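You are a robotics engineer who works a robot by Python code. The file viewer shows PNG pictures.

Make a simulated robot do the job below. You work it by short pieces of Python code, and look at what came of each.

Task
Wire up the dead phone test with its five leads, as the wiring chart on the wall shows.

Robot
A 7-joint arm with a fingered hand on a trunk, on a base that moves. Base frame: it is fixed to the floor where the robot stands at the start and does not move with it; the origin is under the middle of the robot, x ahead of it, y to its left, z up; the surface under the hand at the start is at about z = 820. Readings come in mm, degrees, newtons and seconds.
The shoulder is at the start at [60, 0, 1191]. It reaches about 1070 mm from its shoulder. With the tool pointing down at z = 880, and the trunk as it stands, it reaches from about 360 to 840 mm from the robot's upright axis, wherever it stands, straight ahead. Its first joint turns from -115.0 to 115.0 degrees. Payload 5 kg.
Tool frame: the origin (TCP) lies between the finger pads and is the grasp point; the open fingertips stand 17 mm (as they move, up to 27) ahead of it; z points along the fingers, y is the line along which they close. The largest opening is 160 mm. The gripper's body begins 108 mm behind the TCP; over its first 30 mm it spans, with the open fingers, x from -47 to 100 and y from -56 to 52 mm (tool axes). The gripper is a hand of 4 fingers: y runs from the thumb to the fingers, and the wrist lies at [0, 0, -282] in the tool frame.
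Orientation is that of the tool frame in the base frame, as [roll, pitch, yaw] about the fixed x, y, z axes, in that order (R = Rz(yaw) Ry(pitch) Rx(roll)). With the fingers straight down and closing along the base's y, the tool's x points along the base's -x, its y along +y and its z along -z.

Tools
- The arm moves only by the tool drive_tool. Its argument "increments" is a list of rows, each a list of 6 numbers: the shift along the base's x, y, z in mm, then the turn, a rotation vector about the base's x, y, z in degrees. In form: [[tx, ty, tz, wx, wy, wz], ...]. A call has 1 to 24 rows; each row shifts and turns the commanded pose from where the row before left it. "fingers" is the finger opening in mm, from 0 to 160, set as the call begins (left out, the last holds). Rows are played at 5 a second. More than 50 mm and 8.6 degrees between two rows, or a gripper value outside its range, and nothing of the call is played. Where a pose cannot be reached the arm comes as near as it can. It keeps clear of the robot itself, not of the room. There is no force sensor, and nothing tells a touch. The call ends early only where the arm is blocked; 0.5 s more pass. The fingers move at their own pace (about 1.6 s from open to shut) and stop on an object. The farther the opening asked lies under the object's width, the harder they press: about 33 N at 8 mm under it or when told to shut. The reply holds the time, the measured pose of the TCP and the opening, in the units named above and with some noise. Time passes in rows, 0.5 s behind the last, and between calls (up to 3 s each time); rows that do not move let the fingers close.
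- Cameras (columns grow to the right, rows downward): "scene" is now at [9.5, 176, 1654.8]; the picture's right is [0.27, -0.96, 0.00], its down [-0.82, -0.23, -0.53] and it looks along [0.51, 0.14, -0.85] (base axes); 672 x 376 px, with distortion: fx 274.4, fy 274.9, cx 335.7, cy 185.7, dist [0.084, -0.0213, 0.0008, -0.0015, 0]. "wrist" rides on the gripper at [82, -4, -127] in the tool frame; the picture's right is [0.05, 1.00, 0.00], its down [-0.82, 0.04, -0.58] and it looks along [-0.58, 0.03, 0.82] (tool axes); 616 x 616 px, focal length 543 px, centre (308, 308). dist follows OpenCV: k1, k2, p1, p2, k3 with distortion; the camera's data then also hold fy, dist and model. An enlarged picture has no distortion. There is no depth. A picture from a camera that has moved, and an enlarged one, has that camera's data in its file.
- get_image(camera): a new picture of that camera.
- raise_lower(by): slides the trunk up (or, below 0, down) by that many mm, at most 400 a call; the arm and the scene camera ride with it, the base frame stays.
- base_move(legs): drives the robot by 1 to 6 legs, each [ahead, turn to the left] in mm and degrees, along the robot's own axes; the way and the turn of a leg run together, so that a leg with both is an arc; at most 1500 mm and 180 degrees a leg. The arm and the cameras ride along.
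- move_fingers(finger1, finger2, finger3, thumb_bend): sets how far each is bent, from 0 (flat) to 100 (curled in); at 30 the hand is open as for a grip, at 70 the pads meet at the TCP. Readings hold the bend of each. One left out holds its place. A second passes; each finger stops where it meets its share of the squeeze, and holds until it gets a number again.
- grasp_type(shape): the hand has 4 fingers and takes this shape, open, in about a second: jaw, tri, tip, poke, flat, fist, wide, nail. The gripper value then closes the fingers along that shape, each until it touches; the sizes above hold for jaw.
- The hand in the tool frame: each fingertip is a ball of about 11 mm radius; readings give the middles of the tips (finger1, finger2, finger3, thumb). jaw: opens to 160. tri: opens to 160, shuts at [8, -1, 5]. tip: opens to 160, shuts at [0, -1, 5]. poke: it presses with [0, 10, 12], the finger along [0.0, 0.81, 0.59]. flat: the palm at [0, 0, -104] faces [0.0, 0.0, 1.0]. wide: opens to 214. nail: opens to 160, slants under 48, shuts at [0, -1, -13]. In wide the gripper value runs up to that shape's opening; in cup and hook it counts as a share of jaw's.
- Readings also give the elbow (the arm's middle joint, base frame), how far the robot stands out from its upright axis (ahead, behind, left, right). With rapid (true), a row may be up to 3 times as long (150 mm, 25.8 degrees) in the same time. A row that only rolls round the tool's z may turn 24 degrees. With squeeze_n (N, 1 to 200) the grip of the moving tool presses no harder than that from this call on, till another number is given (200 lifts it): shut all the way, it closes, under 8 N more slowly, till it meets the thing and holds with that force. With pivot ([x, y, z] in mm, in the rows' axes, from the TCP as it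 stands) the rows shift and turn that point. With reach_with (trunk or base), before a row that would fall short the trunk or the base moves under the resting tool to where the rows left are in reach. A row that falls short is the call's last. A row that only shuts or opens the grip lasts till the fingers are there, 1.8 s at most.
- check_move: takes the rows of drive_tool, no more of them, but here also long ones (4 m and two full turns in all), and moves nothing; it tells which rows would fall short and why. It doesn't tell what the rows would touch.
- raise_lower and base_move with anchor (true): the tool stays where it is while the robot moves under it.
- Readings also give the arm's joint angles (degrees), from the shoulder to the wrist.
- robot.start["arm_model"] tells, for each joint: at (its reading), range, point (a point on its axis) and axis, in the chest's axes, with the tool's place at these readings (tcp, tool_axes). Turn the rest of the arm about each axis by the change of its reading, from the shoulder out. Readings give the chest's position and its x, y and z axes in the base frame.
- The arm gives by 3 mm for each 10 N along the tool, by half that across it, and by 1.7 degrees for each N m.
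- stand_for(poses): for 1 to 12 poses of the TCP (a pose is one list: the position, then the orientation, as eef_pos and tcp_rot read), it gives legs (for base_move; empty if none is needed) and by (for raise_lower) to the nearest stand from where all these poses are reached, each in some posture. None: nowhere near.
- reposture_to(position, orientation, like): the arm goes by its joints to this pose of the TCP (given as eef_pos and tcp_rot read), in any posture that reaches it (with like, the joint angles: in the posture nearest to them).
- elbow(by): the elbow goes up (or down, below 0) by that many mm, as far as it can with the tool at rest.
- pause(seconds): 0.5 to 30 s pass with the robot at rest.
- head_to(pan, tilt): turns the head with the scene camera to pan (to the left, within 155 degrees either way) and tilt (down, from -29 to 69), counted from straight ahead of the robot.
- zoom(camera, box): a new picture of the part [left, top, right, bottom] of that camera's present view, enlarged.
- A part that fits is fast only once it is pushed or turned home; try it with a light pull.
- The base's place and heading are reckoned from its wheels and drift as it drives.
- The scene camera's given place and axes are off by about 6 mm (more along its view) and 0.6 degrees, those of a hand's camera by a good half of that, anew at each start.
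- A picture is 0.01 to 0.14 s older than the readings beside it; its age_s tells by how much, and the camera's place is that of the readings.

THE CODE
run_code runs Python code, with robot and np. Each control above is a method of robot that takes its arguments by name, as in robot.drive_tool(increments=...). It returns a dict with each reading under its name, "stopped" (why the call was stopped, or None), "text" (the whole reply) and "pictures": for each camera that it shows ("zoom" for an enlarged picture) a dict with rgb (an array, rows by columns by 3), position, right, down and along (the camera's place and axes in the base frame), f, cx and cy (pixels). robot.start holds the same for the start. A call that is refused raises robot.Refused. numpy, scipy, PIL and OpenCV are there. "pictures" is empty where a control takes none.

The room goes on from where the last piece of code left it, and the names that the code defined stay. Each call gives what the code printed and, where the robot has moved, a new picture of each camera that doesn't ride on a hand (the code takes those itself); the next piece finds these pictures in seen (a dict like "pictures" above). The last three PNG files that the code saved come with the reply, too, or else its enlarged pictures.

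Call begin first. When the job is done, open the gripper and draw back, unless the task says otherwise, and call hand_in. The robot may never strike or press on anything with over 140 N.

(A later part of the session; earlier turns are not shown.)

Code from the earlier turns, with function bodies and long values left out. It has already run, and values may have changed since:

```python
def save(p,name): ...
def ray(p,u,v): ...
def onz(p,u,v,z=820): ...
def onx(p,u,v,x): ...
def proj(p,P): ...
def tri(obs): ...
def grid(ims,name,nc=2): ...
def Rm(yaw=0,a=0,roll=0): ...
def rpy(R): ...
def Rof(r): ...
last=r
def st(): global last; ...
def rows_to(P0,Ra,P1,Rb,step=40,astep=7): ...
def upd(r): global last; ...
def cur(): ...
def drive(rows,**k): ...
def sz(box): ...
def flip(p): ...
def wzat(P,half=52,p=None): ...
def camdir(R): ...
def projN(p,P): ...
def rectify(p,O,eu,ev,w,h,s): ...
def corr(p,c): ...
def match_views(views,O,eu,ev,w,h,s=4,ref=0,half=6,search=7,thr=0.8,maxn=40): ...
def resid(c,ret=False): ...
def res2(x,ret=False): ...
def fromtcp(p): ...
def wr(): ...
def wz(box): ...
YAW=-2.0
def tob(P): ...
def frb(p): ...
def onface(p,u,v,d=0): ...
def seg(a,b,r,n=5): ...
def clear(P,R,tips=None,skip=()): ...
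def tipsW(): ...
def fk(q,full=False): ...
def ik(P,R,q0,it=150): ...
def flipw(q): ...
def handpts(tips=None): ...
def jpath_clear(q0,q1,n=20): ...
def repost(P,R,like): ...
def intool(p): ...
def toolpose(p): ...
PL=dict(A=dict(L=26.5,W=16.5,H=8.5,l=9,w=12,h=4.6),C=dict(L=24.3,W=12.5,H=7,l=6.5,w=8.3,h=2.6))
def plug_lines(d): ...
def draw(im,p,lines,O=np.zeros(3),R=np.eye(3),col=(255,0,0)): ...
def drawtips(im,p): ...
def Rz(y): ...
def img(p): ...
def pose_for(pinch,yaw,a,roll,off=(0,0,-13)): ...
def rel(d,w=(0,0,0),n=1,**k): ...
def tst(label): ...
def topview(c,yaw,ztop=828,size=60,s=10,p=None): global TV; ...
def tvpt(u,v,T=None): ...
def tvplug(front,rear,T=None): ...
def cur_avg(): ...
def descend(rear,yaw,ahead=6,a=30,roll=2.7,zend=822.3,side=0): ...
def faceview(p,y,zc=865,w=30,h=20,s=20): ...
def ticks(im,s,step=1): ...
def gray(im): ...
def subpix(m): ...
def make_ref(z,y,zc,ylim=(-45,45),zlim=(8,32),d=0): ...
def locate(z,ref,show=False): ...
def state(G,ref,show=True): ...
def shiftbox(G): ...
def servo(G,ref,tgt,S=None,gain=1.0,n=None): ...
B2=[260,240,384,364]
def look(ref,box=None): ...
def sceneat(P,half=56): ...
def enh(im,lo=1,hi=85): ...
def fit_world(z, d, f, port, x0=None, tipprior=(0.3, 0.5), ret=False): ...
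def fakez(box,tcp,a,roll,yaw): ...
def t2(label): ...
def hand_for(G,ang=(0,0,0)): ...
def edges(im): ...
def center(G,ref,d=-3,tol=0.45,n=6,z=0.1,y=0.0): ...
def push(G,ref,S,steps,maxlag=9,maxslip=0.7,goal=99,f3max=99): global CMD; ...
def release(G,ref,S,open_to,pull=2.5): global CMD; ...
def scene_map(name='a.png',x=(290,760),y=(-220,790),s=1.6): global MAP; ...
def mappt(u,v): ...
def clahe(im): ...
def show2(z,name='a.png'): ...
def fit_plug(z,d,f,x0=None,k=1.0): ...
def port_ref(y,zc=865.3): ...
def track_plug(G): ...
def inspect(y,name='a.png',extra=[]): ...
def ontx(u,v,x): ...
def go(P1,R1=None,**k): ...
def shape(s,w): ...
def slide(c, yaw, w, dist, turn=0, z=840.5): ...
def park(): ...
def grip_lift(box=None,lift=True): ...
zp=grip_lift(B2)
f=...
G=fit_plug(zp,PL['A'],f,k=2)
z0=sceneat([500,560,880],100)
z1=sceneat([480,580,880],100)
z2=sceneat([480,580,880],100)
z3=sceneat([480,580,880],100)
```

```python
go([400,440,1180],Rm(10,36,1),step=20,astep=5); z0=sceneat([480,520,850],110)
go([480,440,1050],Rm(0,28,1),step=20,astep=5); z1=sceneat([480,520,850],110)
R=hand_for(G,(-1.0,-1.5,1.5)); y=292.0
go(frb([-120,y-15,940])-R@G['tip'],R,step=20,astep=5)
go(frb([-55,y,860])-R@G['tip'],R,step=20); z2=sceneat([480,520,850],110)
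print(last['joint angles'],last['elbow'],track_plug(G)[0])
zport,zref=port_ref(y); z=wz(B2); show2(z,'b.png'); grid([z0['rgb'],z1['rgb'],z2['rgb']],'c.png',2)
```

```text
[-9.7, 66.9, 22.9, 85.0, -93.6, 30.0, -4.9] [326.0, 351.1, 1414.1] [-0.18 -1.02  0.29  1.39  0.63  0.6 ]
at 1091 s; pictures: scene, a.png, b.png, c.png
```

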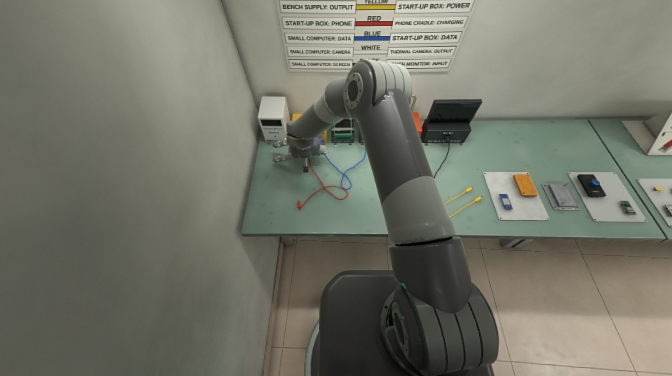

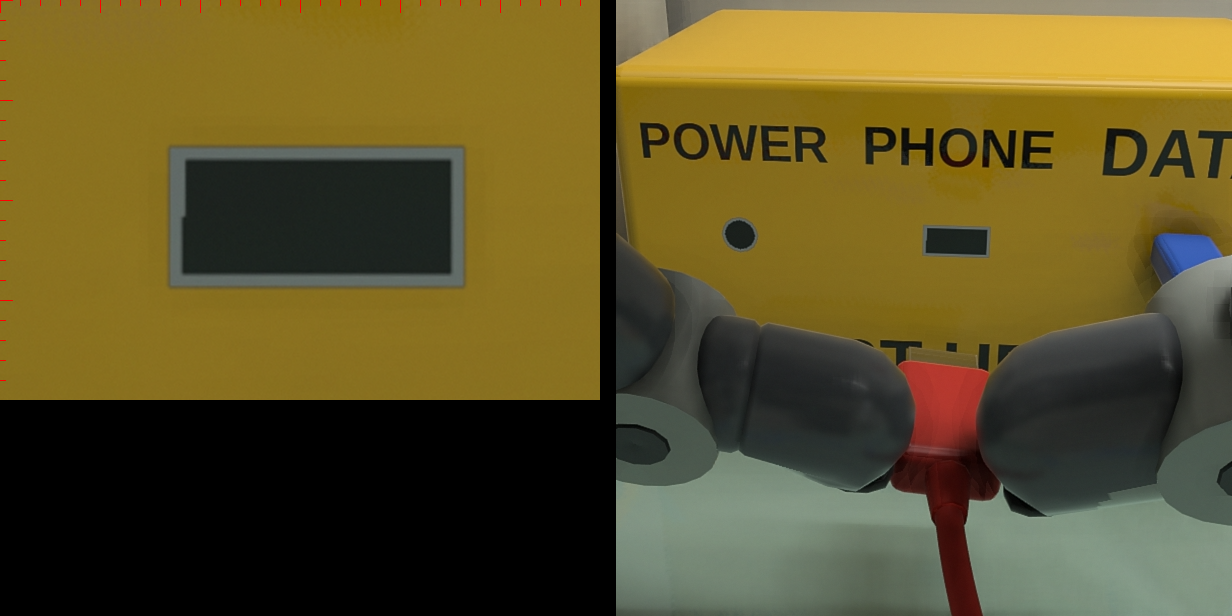

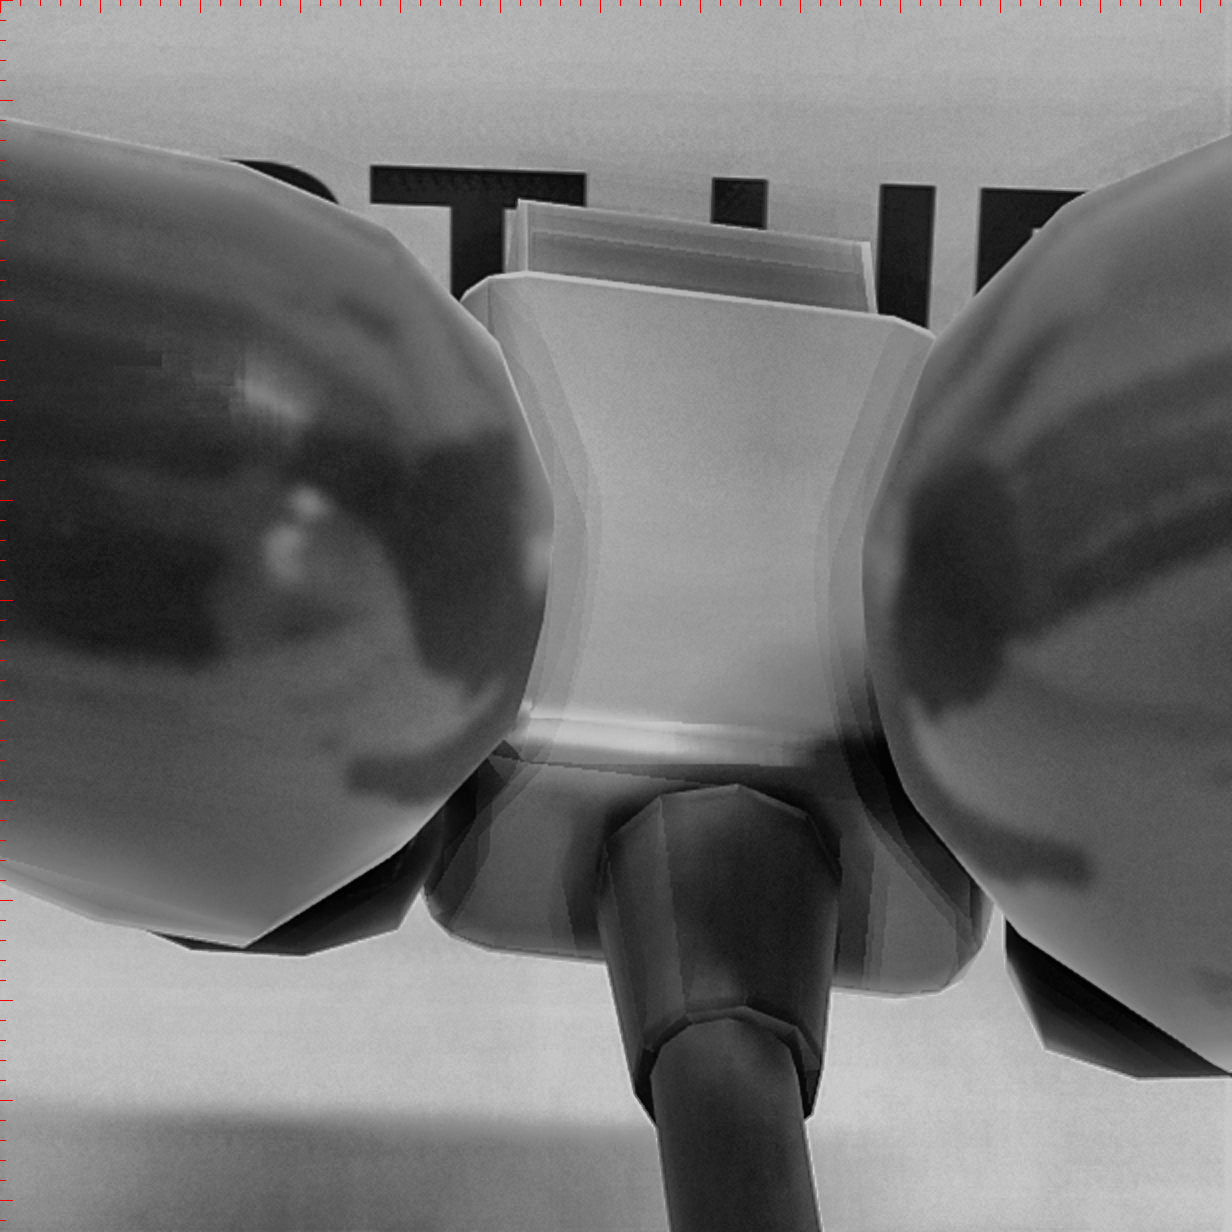

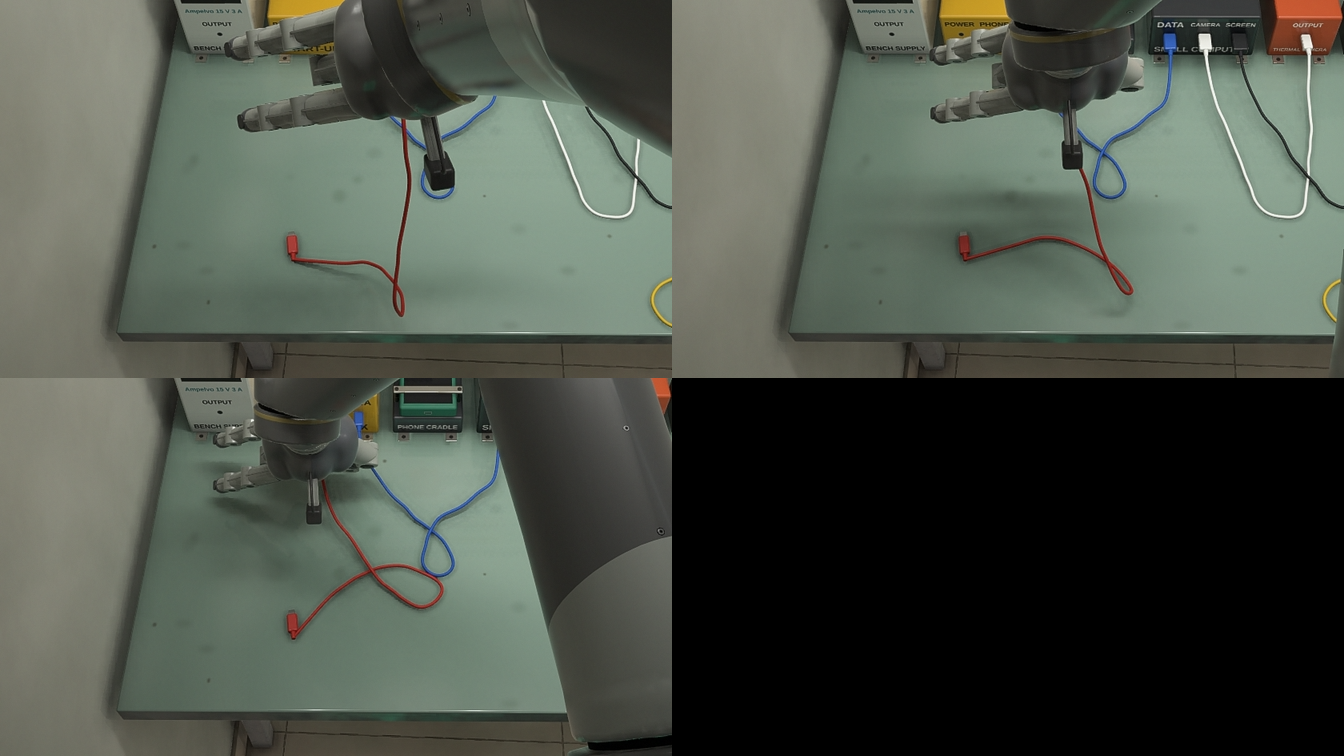

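```python
zrefP=zref; zportP=zport
yaw=25
go([590,575,850],Rm(yaw,24,0),step=25,astep=7)
go([590,575,829],Rm(yaw,24,0.5),step=8,skip=('table',)); i0=wz([230,240,410,420])['rgb']; print(cur()[0],tipsW()[:,2])
drive([[0]*6]*3,fingers=27); i1=wz([230,240,410,420])['rgb']
rel([0,0,35],n=4)
c=np.array([590,575.])+(Rz(yaw)@[12,0,0])[:2]; yw=30
Q=c+(Rz(yw)@[25,0,0])[:2]
go([Q[0],Q[1],882],Rm(yw,0))
p=wr(); im=topview(c,yw,829,60,10,p); grid([im,p['rgb'],i0,i1],'a.png',2)
```

```text
[590.8 575.6 827.6] [831.28 847.82 856.69 839.27]
at 1098 s; pictures: scene, a.png
```

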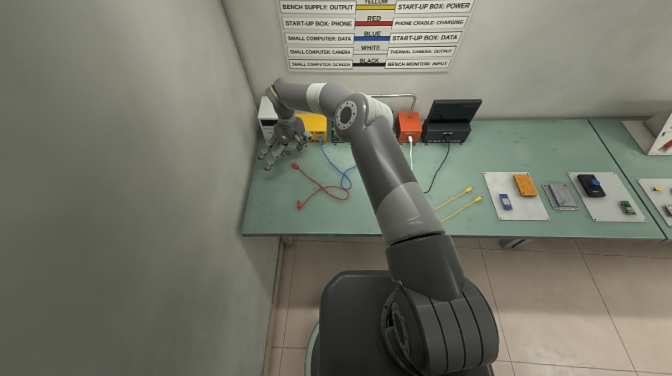

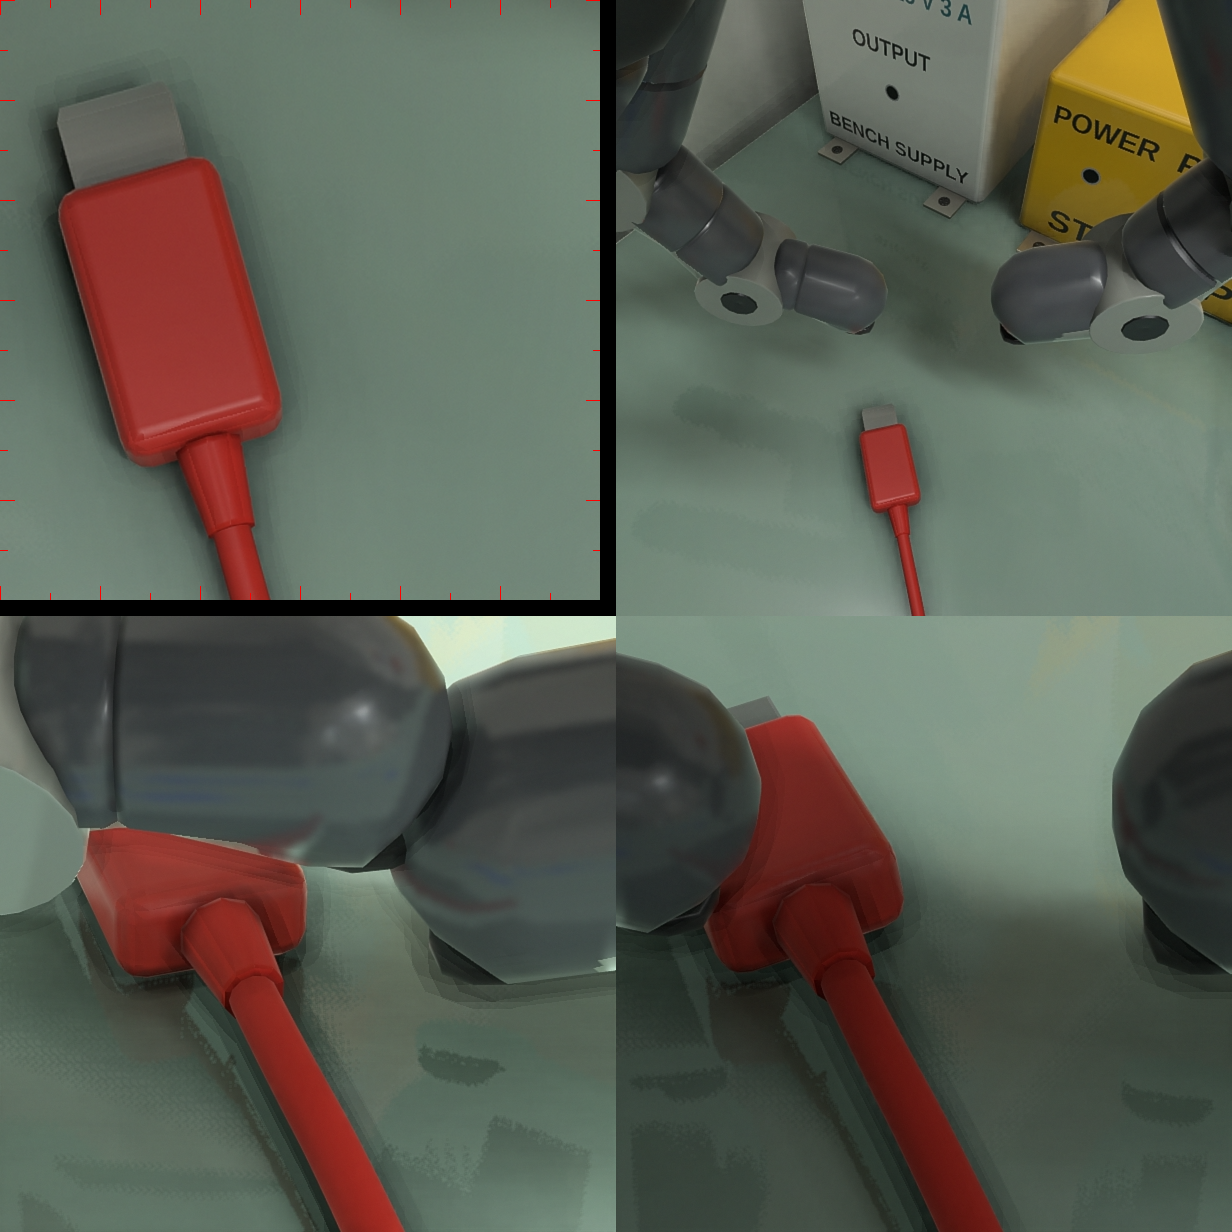

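```python
rear,yaw=tvplug((131,173),(204,428))
descend(rear,yaw,ahead=7.5,a=28,roll=2.2,zend=825.5,side=2)
p=wr(); grid([p['rgb'],wz([230,240,410,420])['rgb']],'a.png',2)
```

```text
rear [584.99 581.99 829.  ] yaw 46.0 len 26.5
cam [587.52 586.14 835.77] tcp [588.5 585.6 835.7]
down [588.4 588.1 825.7] rot err [ 0.18 -0.03 -0.11] [830.49 836.54 858.52 836.62] [1.6, 73.5, 32.1, 86.9, -82.1, 11.7, -59.3]
at 1102 s; pictures: scene, a.png
```

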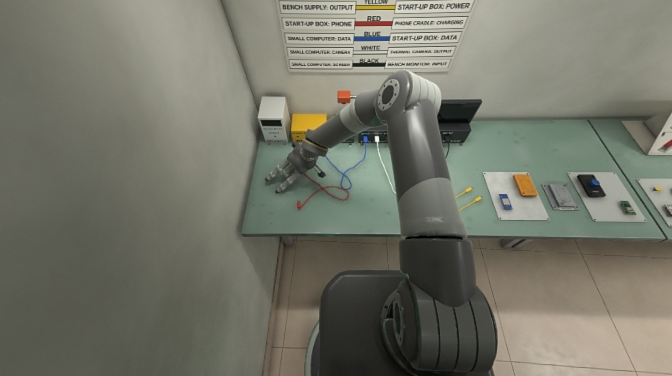

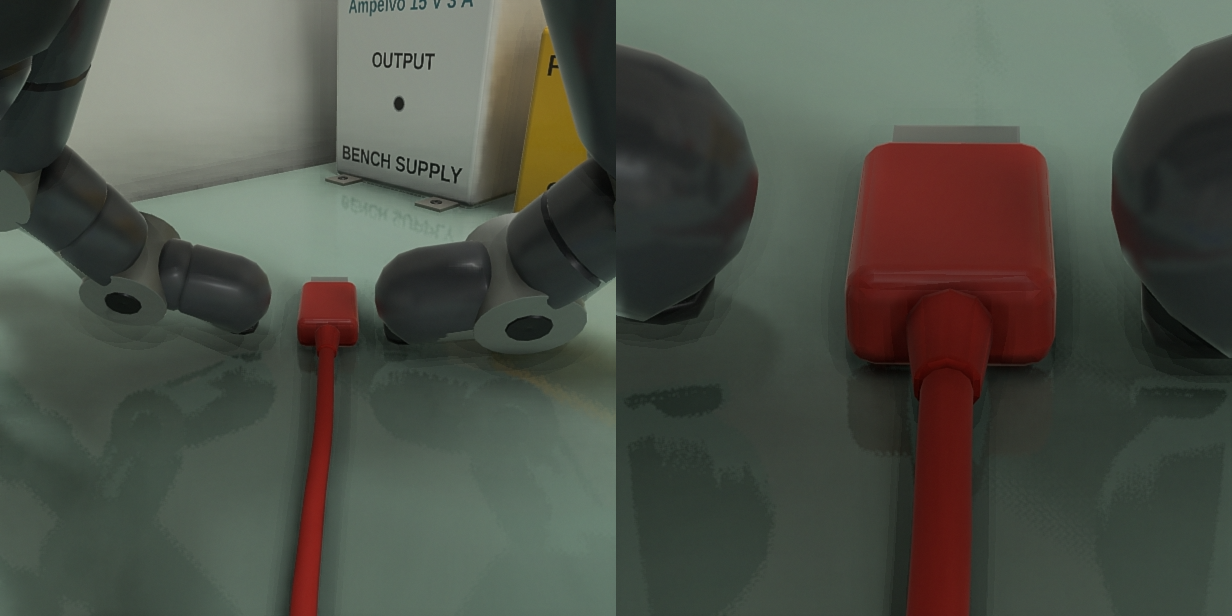

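```python
rel(Rz(yaw)@[-1.0,-0.5,-2.0],n=2); print(cur()[0],tipsW()[:,2])
zp=grip_lift(B2); show2(zp,'b.png')
```

```text
[589.7 588.1 823.4] [828.84 834.27 856.41 834.28]
6N 8.2 [584.5 589.9 825.2]
full 5.4 [584.6 589.8 825.6]
[[29.9, 125.0, -15.0], [-0.4, 13.0, -11.3], [-30.4, 126.6, -17.7], [-0.3, -18.9, -13.5]] [588.6 589.2 859.1]
at 1112 s; pictures: scene, a.png, b.png
```

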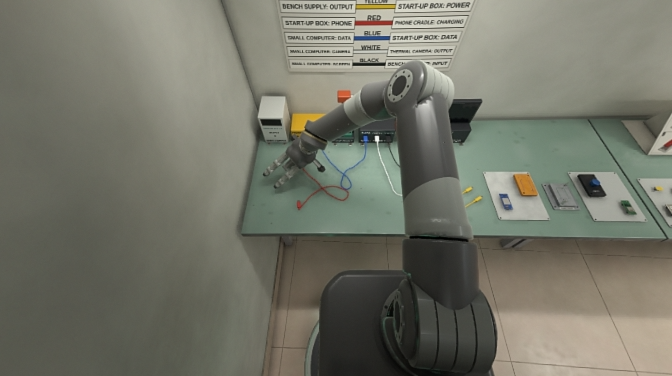

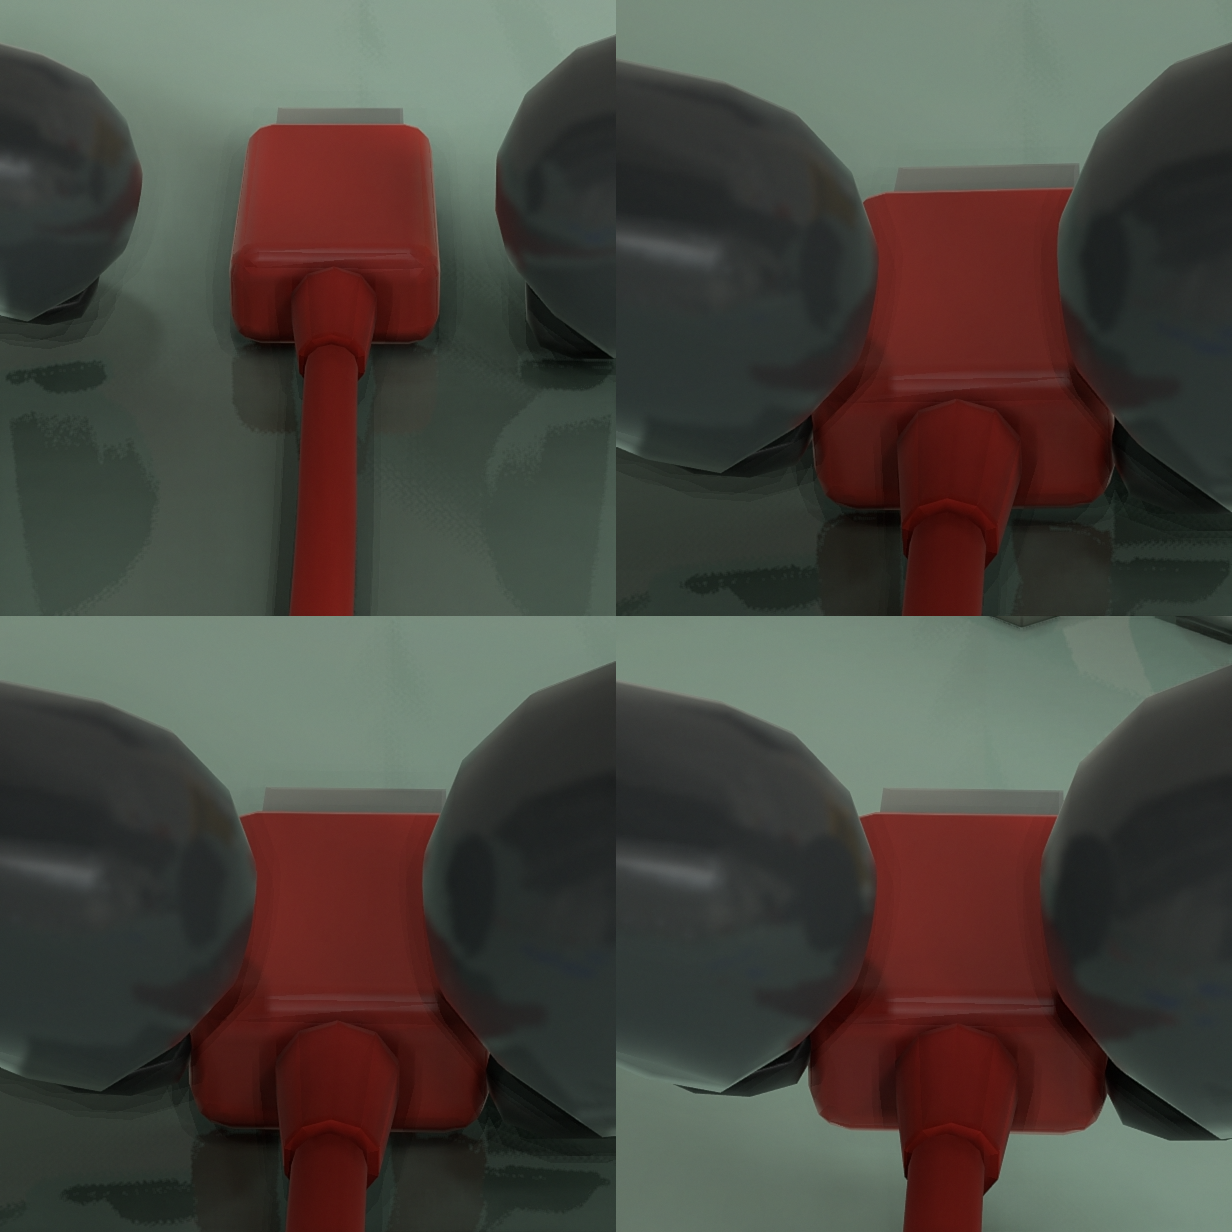

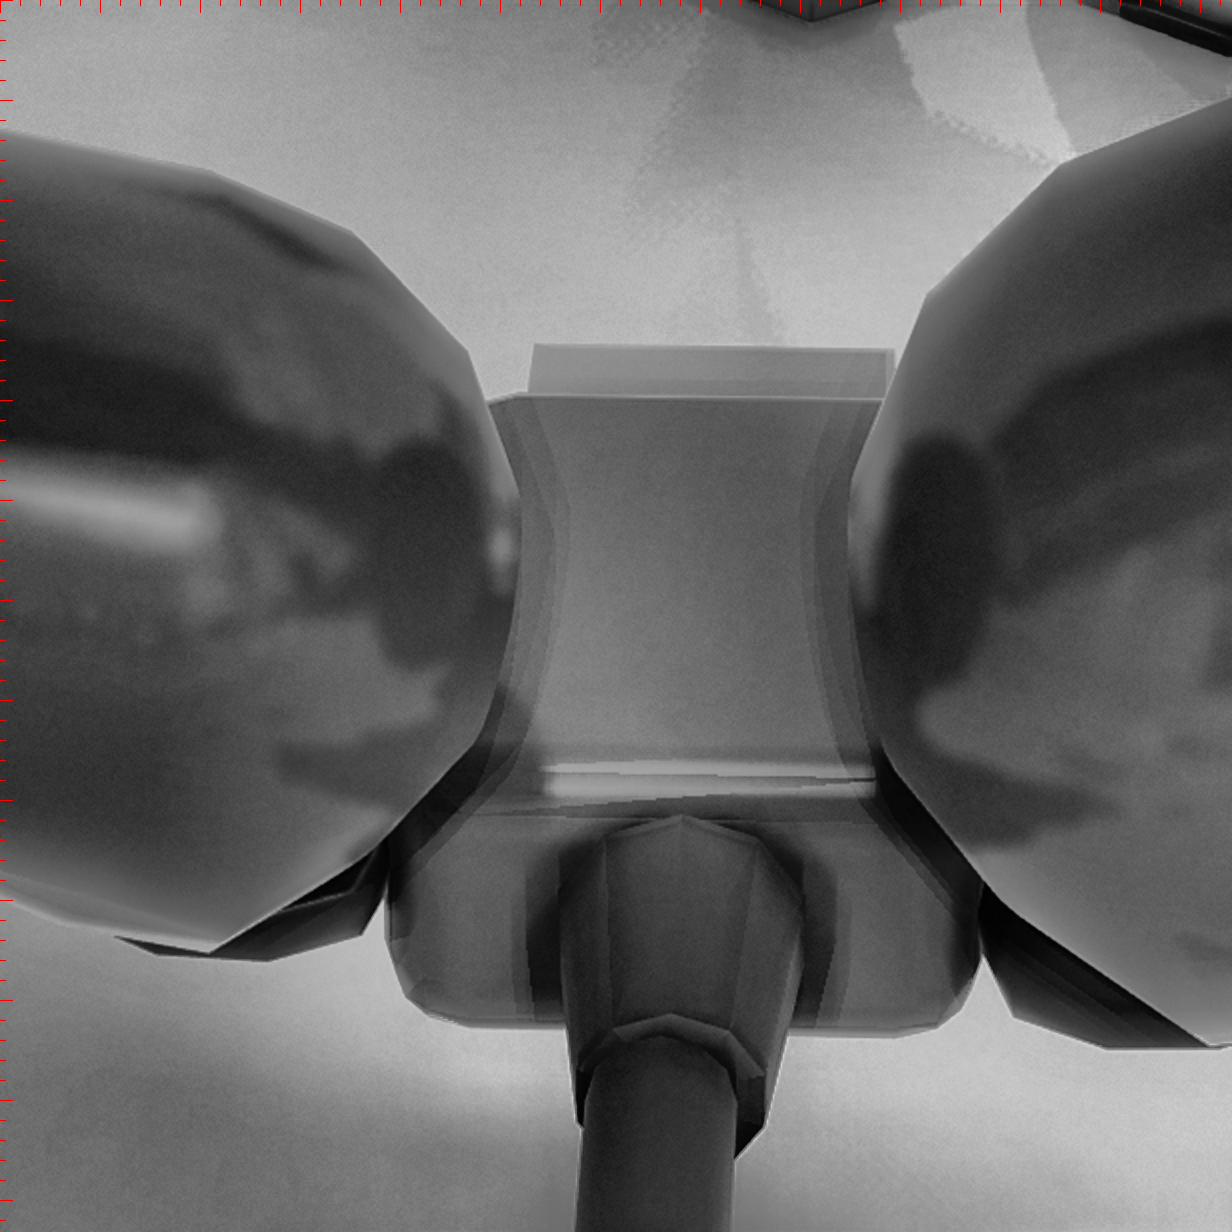

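```python
f=dict(tl=(535,343),tr=(895,349),front=[(530,392),(870,398)],left=[(385,910),(385,935)],right=[(982,950)],bottom=[(490,1029),(880,1038)],root=(682,905),end=(671,1100))
G=fit_plug(zp,PL['A'],f,k=2); G['box']=B2
y=291.15; zc=864.47
REF=make_ref(zrefP,y,zc,(-40,55),(8,28)); print(len(REF['pts']))
R=hand_for(G,(-1.0,-1.5,2.0))
go(frb([-65,y+10,868])-R@G['tip'],R,step=25,astep=7)
go(frb([-12,y,zc])-R@G['tip'],R,step=15,margin=2)
S1=state(G,REF); S1=center(G,REF,d=-3.5,tol=0.3); CMD=S1['tip'][0]; print(S1['f3'],last['joint angles'])
grid([S1['im'],wr()['rgb']],'a.png')
```

```text
tip (fwd,left,up) [30.51 -3.52  0.1 ] rear [-5.74 -2.77 -1.51] roll,pitch(down+),yaw [-2.05 -2.53 -1.19] res [-0.04  0.01  0.03  0.01 -0.01 -0.01  0.01  0.03  0.01  0.01 -0.01 -0.01 -0.01]
32
locate 31 [-0.19 -0.15 -0.97 -0.01  0.02 -0.09] 0.005913783633423855
  tip [-13.4    1.39   1.19] ang [-1.   -1.87  2.01] f3 front -23.4 slip [-0.03  0.    0.88  0.07  0.1   0.76]
centred 5 [-3.08  0.28  0.36] [-0.97 -1.83  2.05] f3 -13.2 slip [-0.04 -0.02  0.86  0.07  0.12  0.8 ]
[-23.16 420.01 897.89] [-7.3, 71.5, 26.2, 75.7, -93.7, 31.5, -13.3]
at 1118 s; pictures: scene, a.png
```

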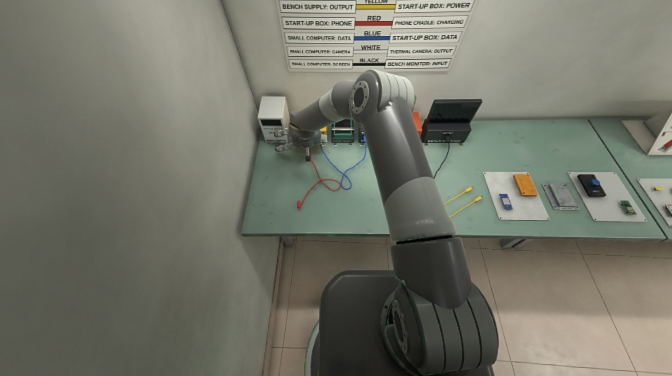

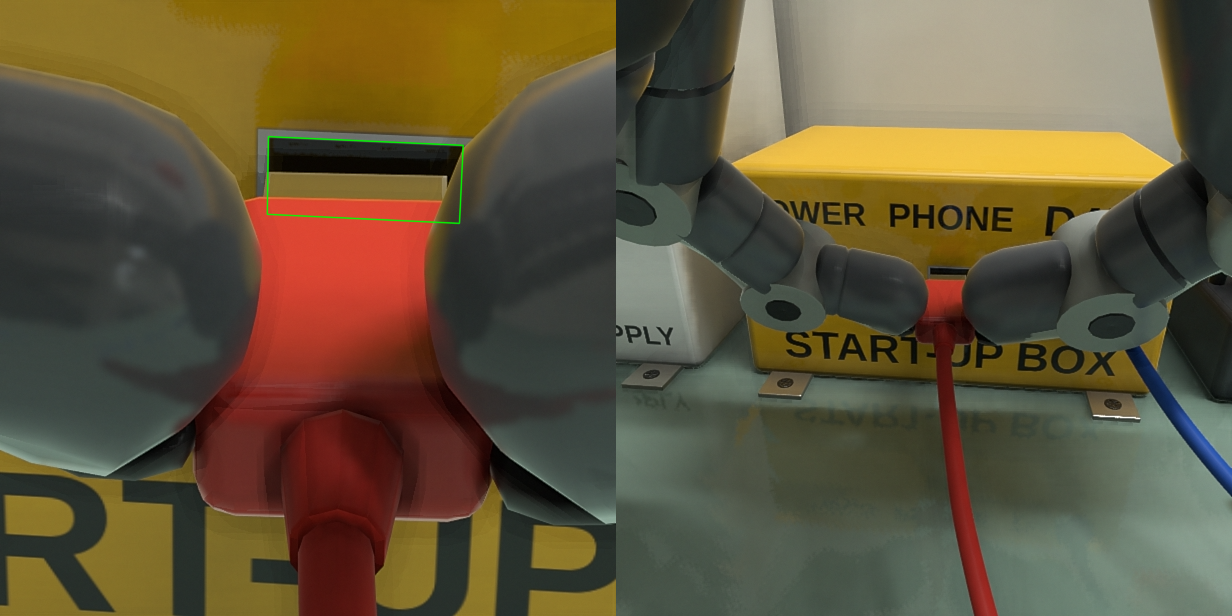

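```python
P,R0_=cur(); tip=P+R0_@G['tip']; R=hand_for(G,(-0.8,-1.0,1.3)); go(tip-R@G['tip'],R,margin=0)
S1=center(G,REF,d=-2.5,tol=0.3,n=4); CMD=S1['tip'][0]
S1,ims=push(G,REF,S1,[2.5,2.5,2,2,2,2,2,2],maxlag=6.5,goal=11,f3max=4)
grid([ims[0],ims[min(2,len(ims)-1)],ims[-1],wr()['rgb']],'a.png',2); print(S1['f3'])
```

```text
centred 1 [-2.05  0.03  0.11] [-0.97 -0.81  1.52] f3 -10.3 slip [-0.17 -0.58  0.75  0.11  0.27  0.78]
tip [-0.82  0.26  0.07] ang [-0.95 -0.77  1.45] lag 1.3 f3 -8.9 slip [-0.18 -0.61  0.66  0.11  0.27  0.78]
tip [ 0.21  0.08 -0.01] ang [-1.01 -0.7   1.44] lag 2.7 f3 -7.8 slip [-0.17 -0.6   0.58  0.11  0.27  0.78]
tip [ 1.61 -0.07  0.02] ang [-1.02 -0.65  1.49] lag 3.3 f3 -6.5 slip [-0.06  0.87  0.55  0.1   0.28  0.78]
tip [ 2.32 -0.1  -0.02] ang [-1.03 -0.67  1.37] lag 4.6 f3 -5.5 slip [-0.06  0.85  0.56  0.1   0.28  0.78]
tip [ 5.09 -0.07  0.04] ang [-1.   -0.67  1.39] lag 3.9 f3 -2.8 slip [-0.06  0.86  0.57  0.1   0.28  0.79]
tip [6.51 0.01 0.16] ang [-1.03 -0.75  1.44] lag 4.4 f3 -1.5 slip [-0.05  0.85  0.57  0.11  0.28  0.79]
tip [6.58 0.06 0.11] ang [-1.01 -0.71  1.43] lag 6.4 f3 -1.4 slip [-0.05  0.83  0.57  0.08  0.28  0.78]
tip [6.78 0.1  0.05] ang [-0.98 -0.66  1.46] lag 8.2 f3 -1.2 slip [-0.1   0.81  0.58 -0.01  0.24  0.78]
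[-11.22 420.26 897.55]
at 1123 s; pictures: scene, a.png
```

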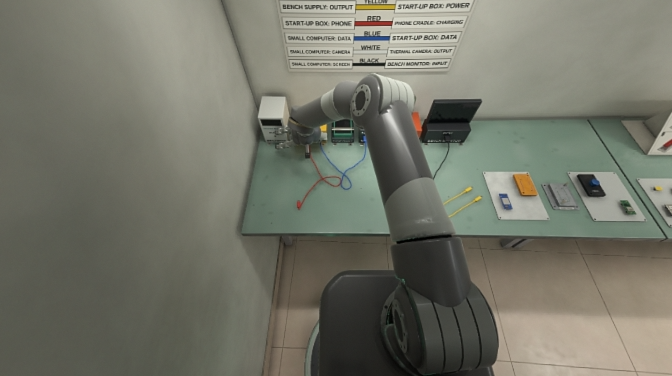

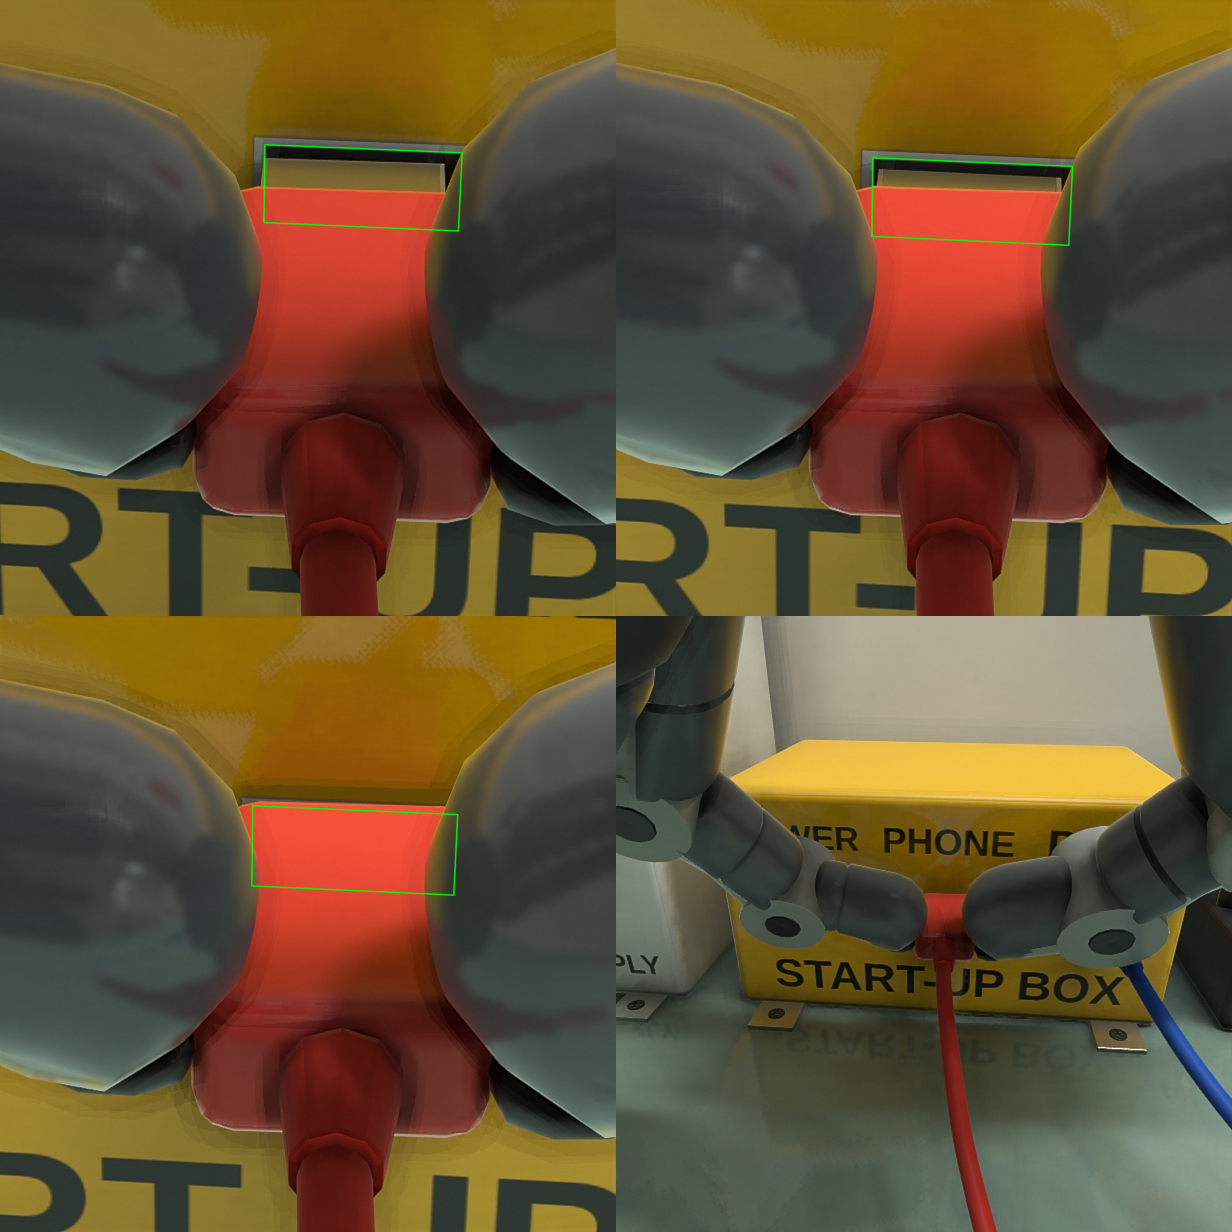

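```python
z1,p=release(G,REF,S1,open_to=22,pull=2)
go(frb([-60,y-22,935]),Rm(YAW,0,0)); drive([[0]*6]*2,fingers=60); p2=wr()
grid([z1['rgb'],p2['rgb']]+[wzat(frb([-8,yy,866]),52,p2)['rgb'] for yy in (291.2,243)],'a.png',2)
```

```text
pulled: tip [6.46 0.09 0.68] slip [-0.15  1.13  0.55  0.06  0.29  0.79]
rest: tip [6.44 0.08 0.52]
nail 22.6 [[30.0, 116.9, -7.5], [-0.4, 21.0, -11.6], [-30.2, 123.3, -12.6], [-0.4, -24.1, -14.1]]
at 1132 s; pictures: scene, a.png
```

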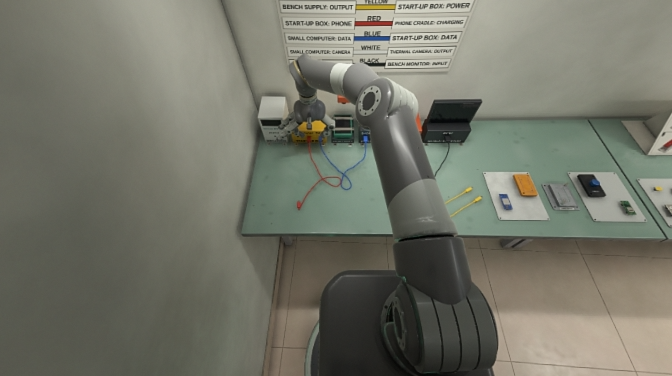

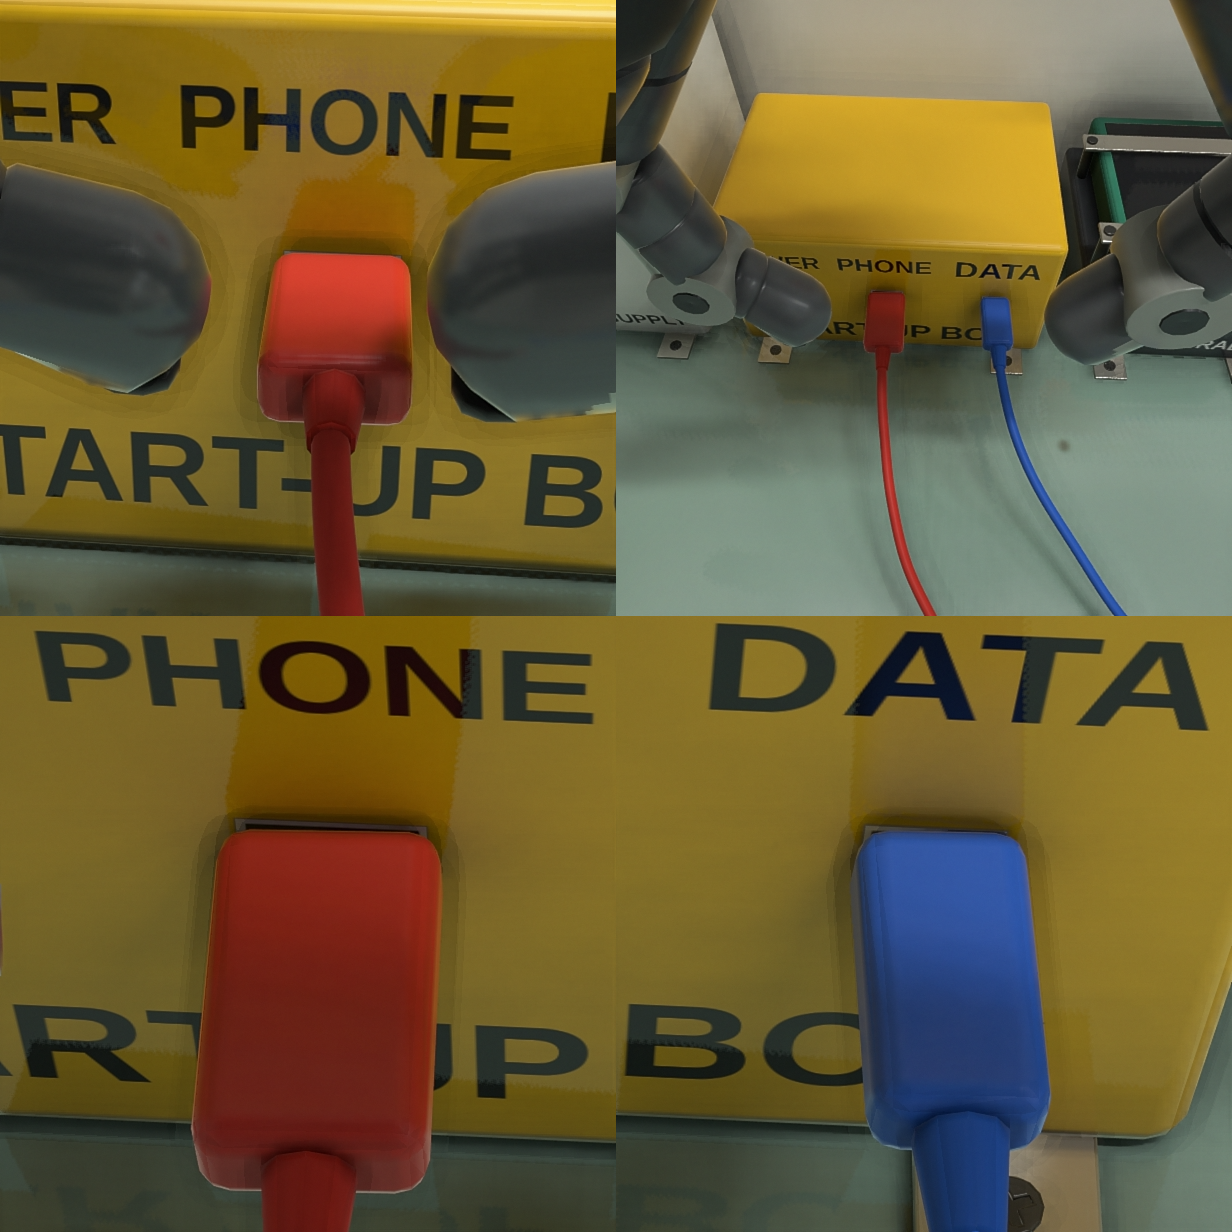

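```python
drive([[0]*6]*2,fingers=23); park(); scene_map('a.png')
```

```text
[67.8, 49.8, 41.1, 81.8, -54.4, 72.2, -101.7] [99.8, -5.1, 1522.9]
at 1139 s; pictures: scene, a.png
```

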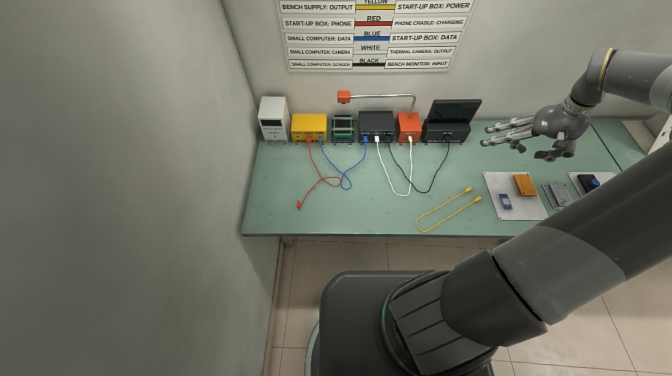

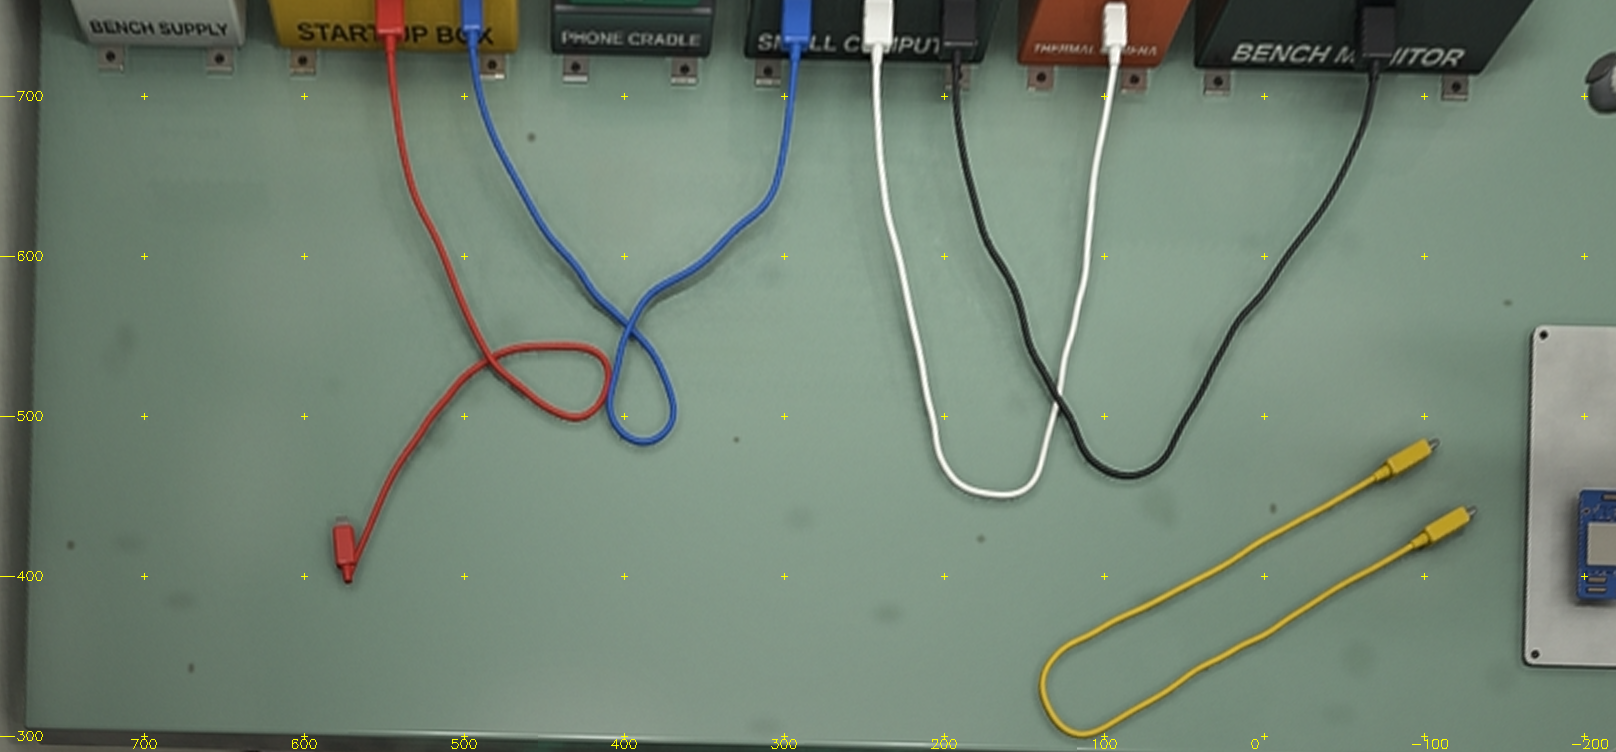

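```python
go([430,200,1080],Rm(0,0))
repost([440,480,1020],Rm(5,0),[-40,43,-24,101,-140,-47,100])
c=np.array([413,575.]); yw=5
Q=c+(Rz(yw)@[25,0,0])[:2]
go([Q[0],Q[1],882],Rm(yw,0),fingers=16); print(last['joint angles'],last['elbow'])
p=wr(); im=topview(c,yw,827,75,8,p); grid([im,p['rgb']],'a.png',2)
```

```text
aim [ -45.   37.  -26.  109. -143.  -46.  100.] 0.02
[-46.5, 37.5, -28.6, 109.0, -141.0, -46.7, 98.2] [157.6, 457.2, 1580.4] [439.7, 479.5, 1020.2] [180.0, -0.1, -175.1]
[-49.4, 56.9, -21.6, 97.0, -135.7, -38.4, 101.2] [203.8, 529.8, 1479.9]
at 1148 s; pictures: scene, a.png
```

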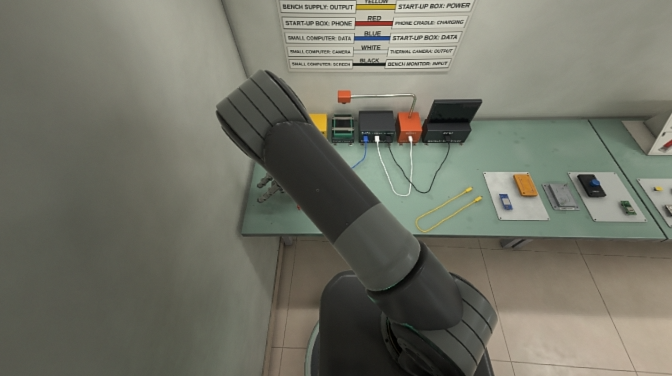

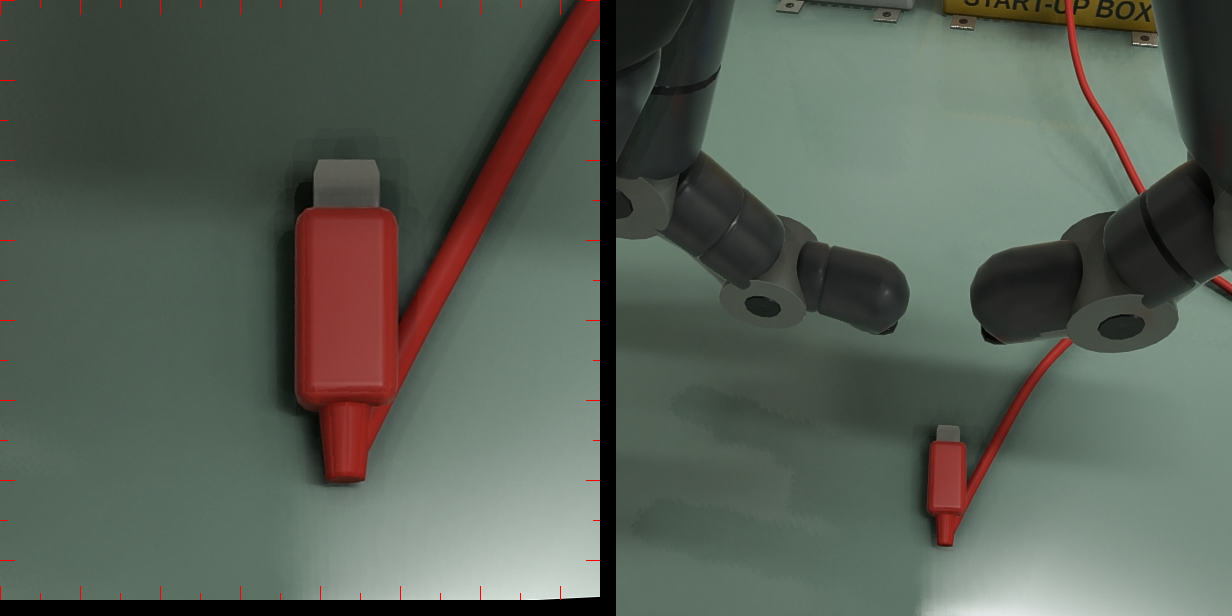

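```python
rear,yaw=tvplug((347,208),(346,398))
J=rear+Rz(yaw)@[-10,0,0]
drive([[0]*6]*3,fingers=11)
descend(rear,yaw,ahead=23,a=0,roll=0,zend=827,side=3)
p=wr(); grid([p['rgb'],wz([230,240,410,420])['rgb']],'a.png',2)
```

```text
rear [401.3 568.2 827. ] yaw 4.7 len 23.8
cam [421.9  571.74 835.75] tcp [422.  573.6 834.3]
down [423.9 574.2 827.6] rot err [-0.  -0.   0.2] [843.3 839.4 842.8 842. ] [-47.6, 61.7, -18.2, 97.0, -135.1, -31.8, 97.3]
at 1153 s; pictures: scene, a.png
```

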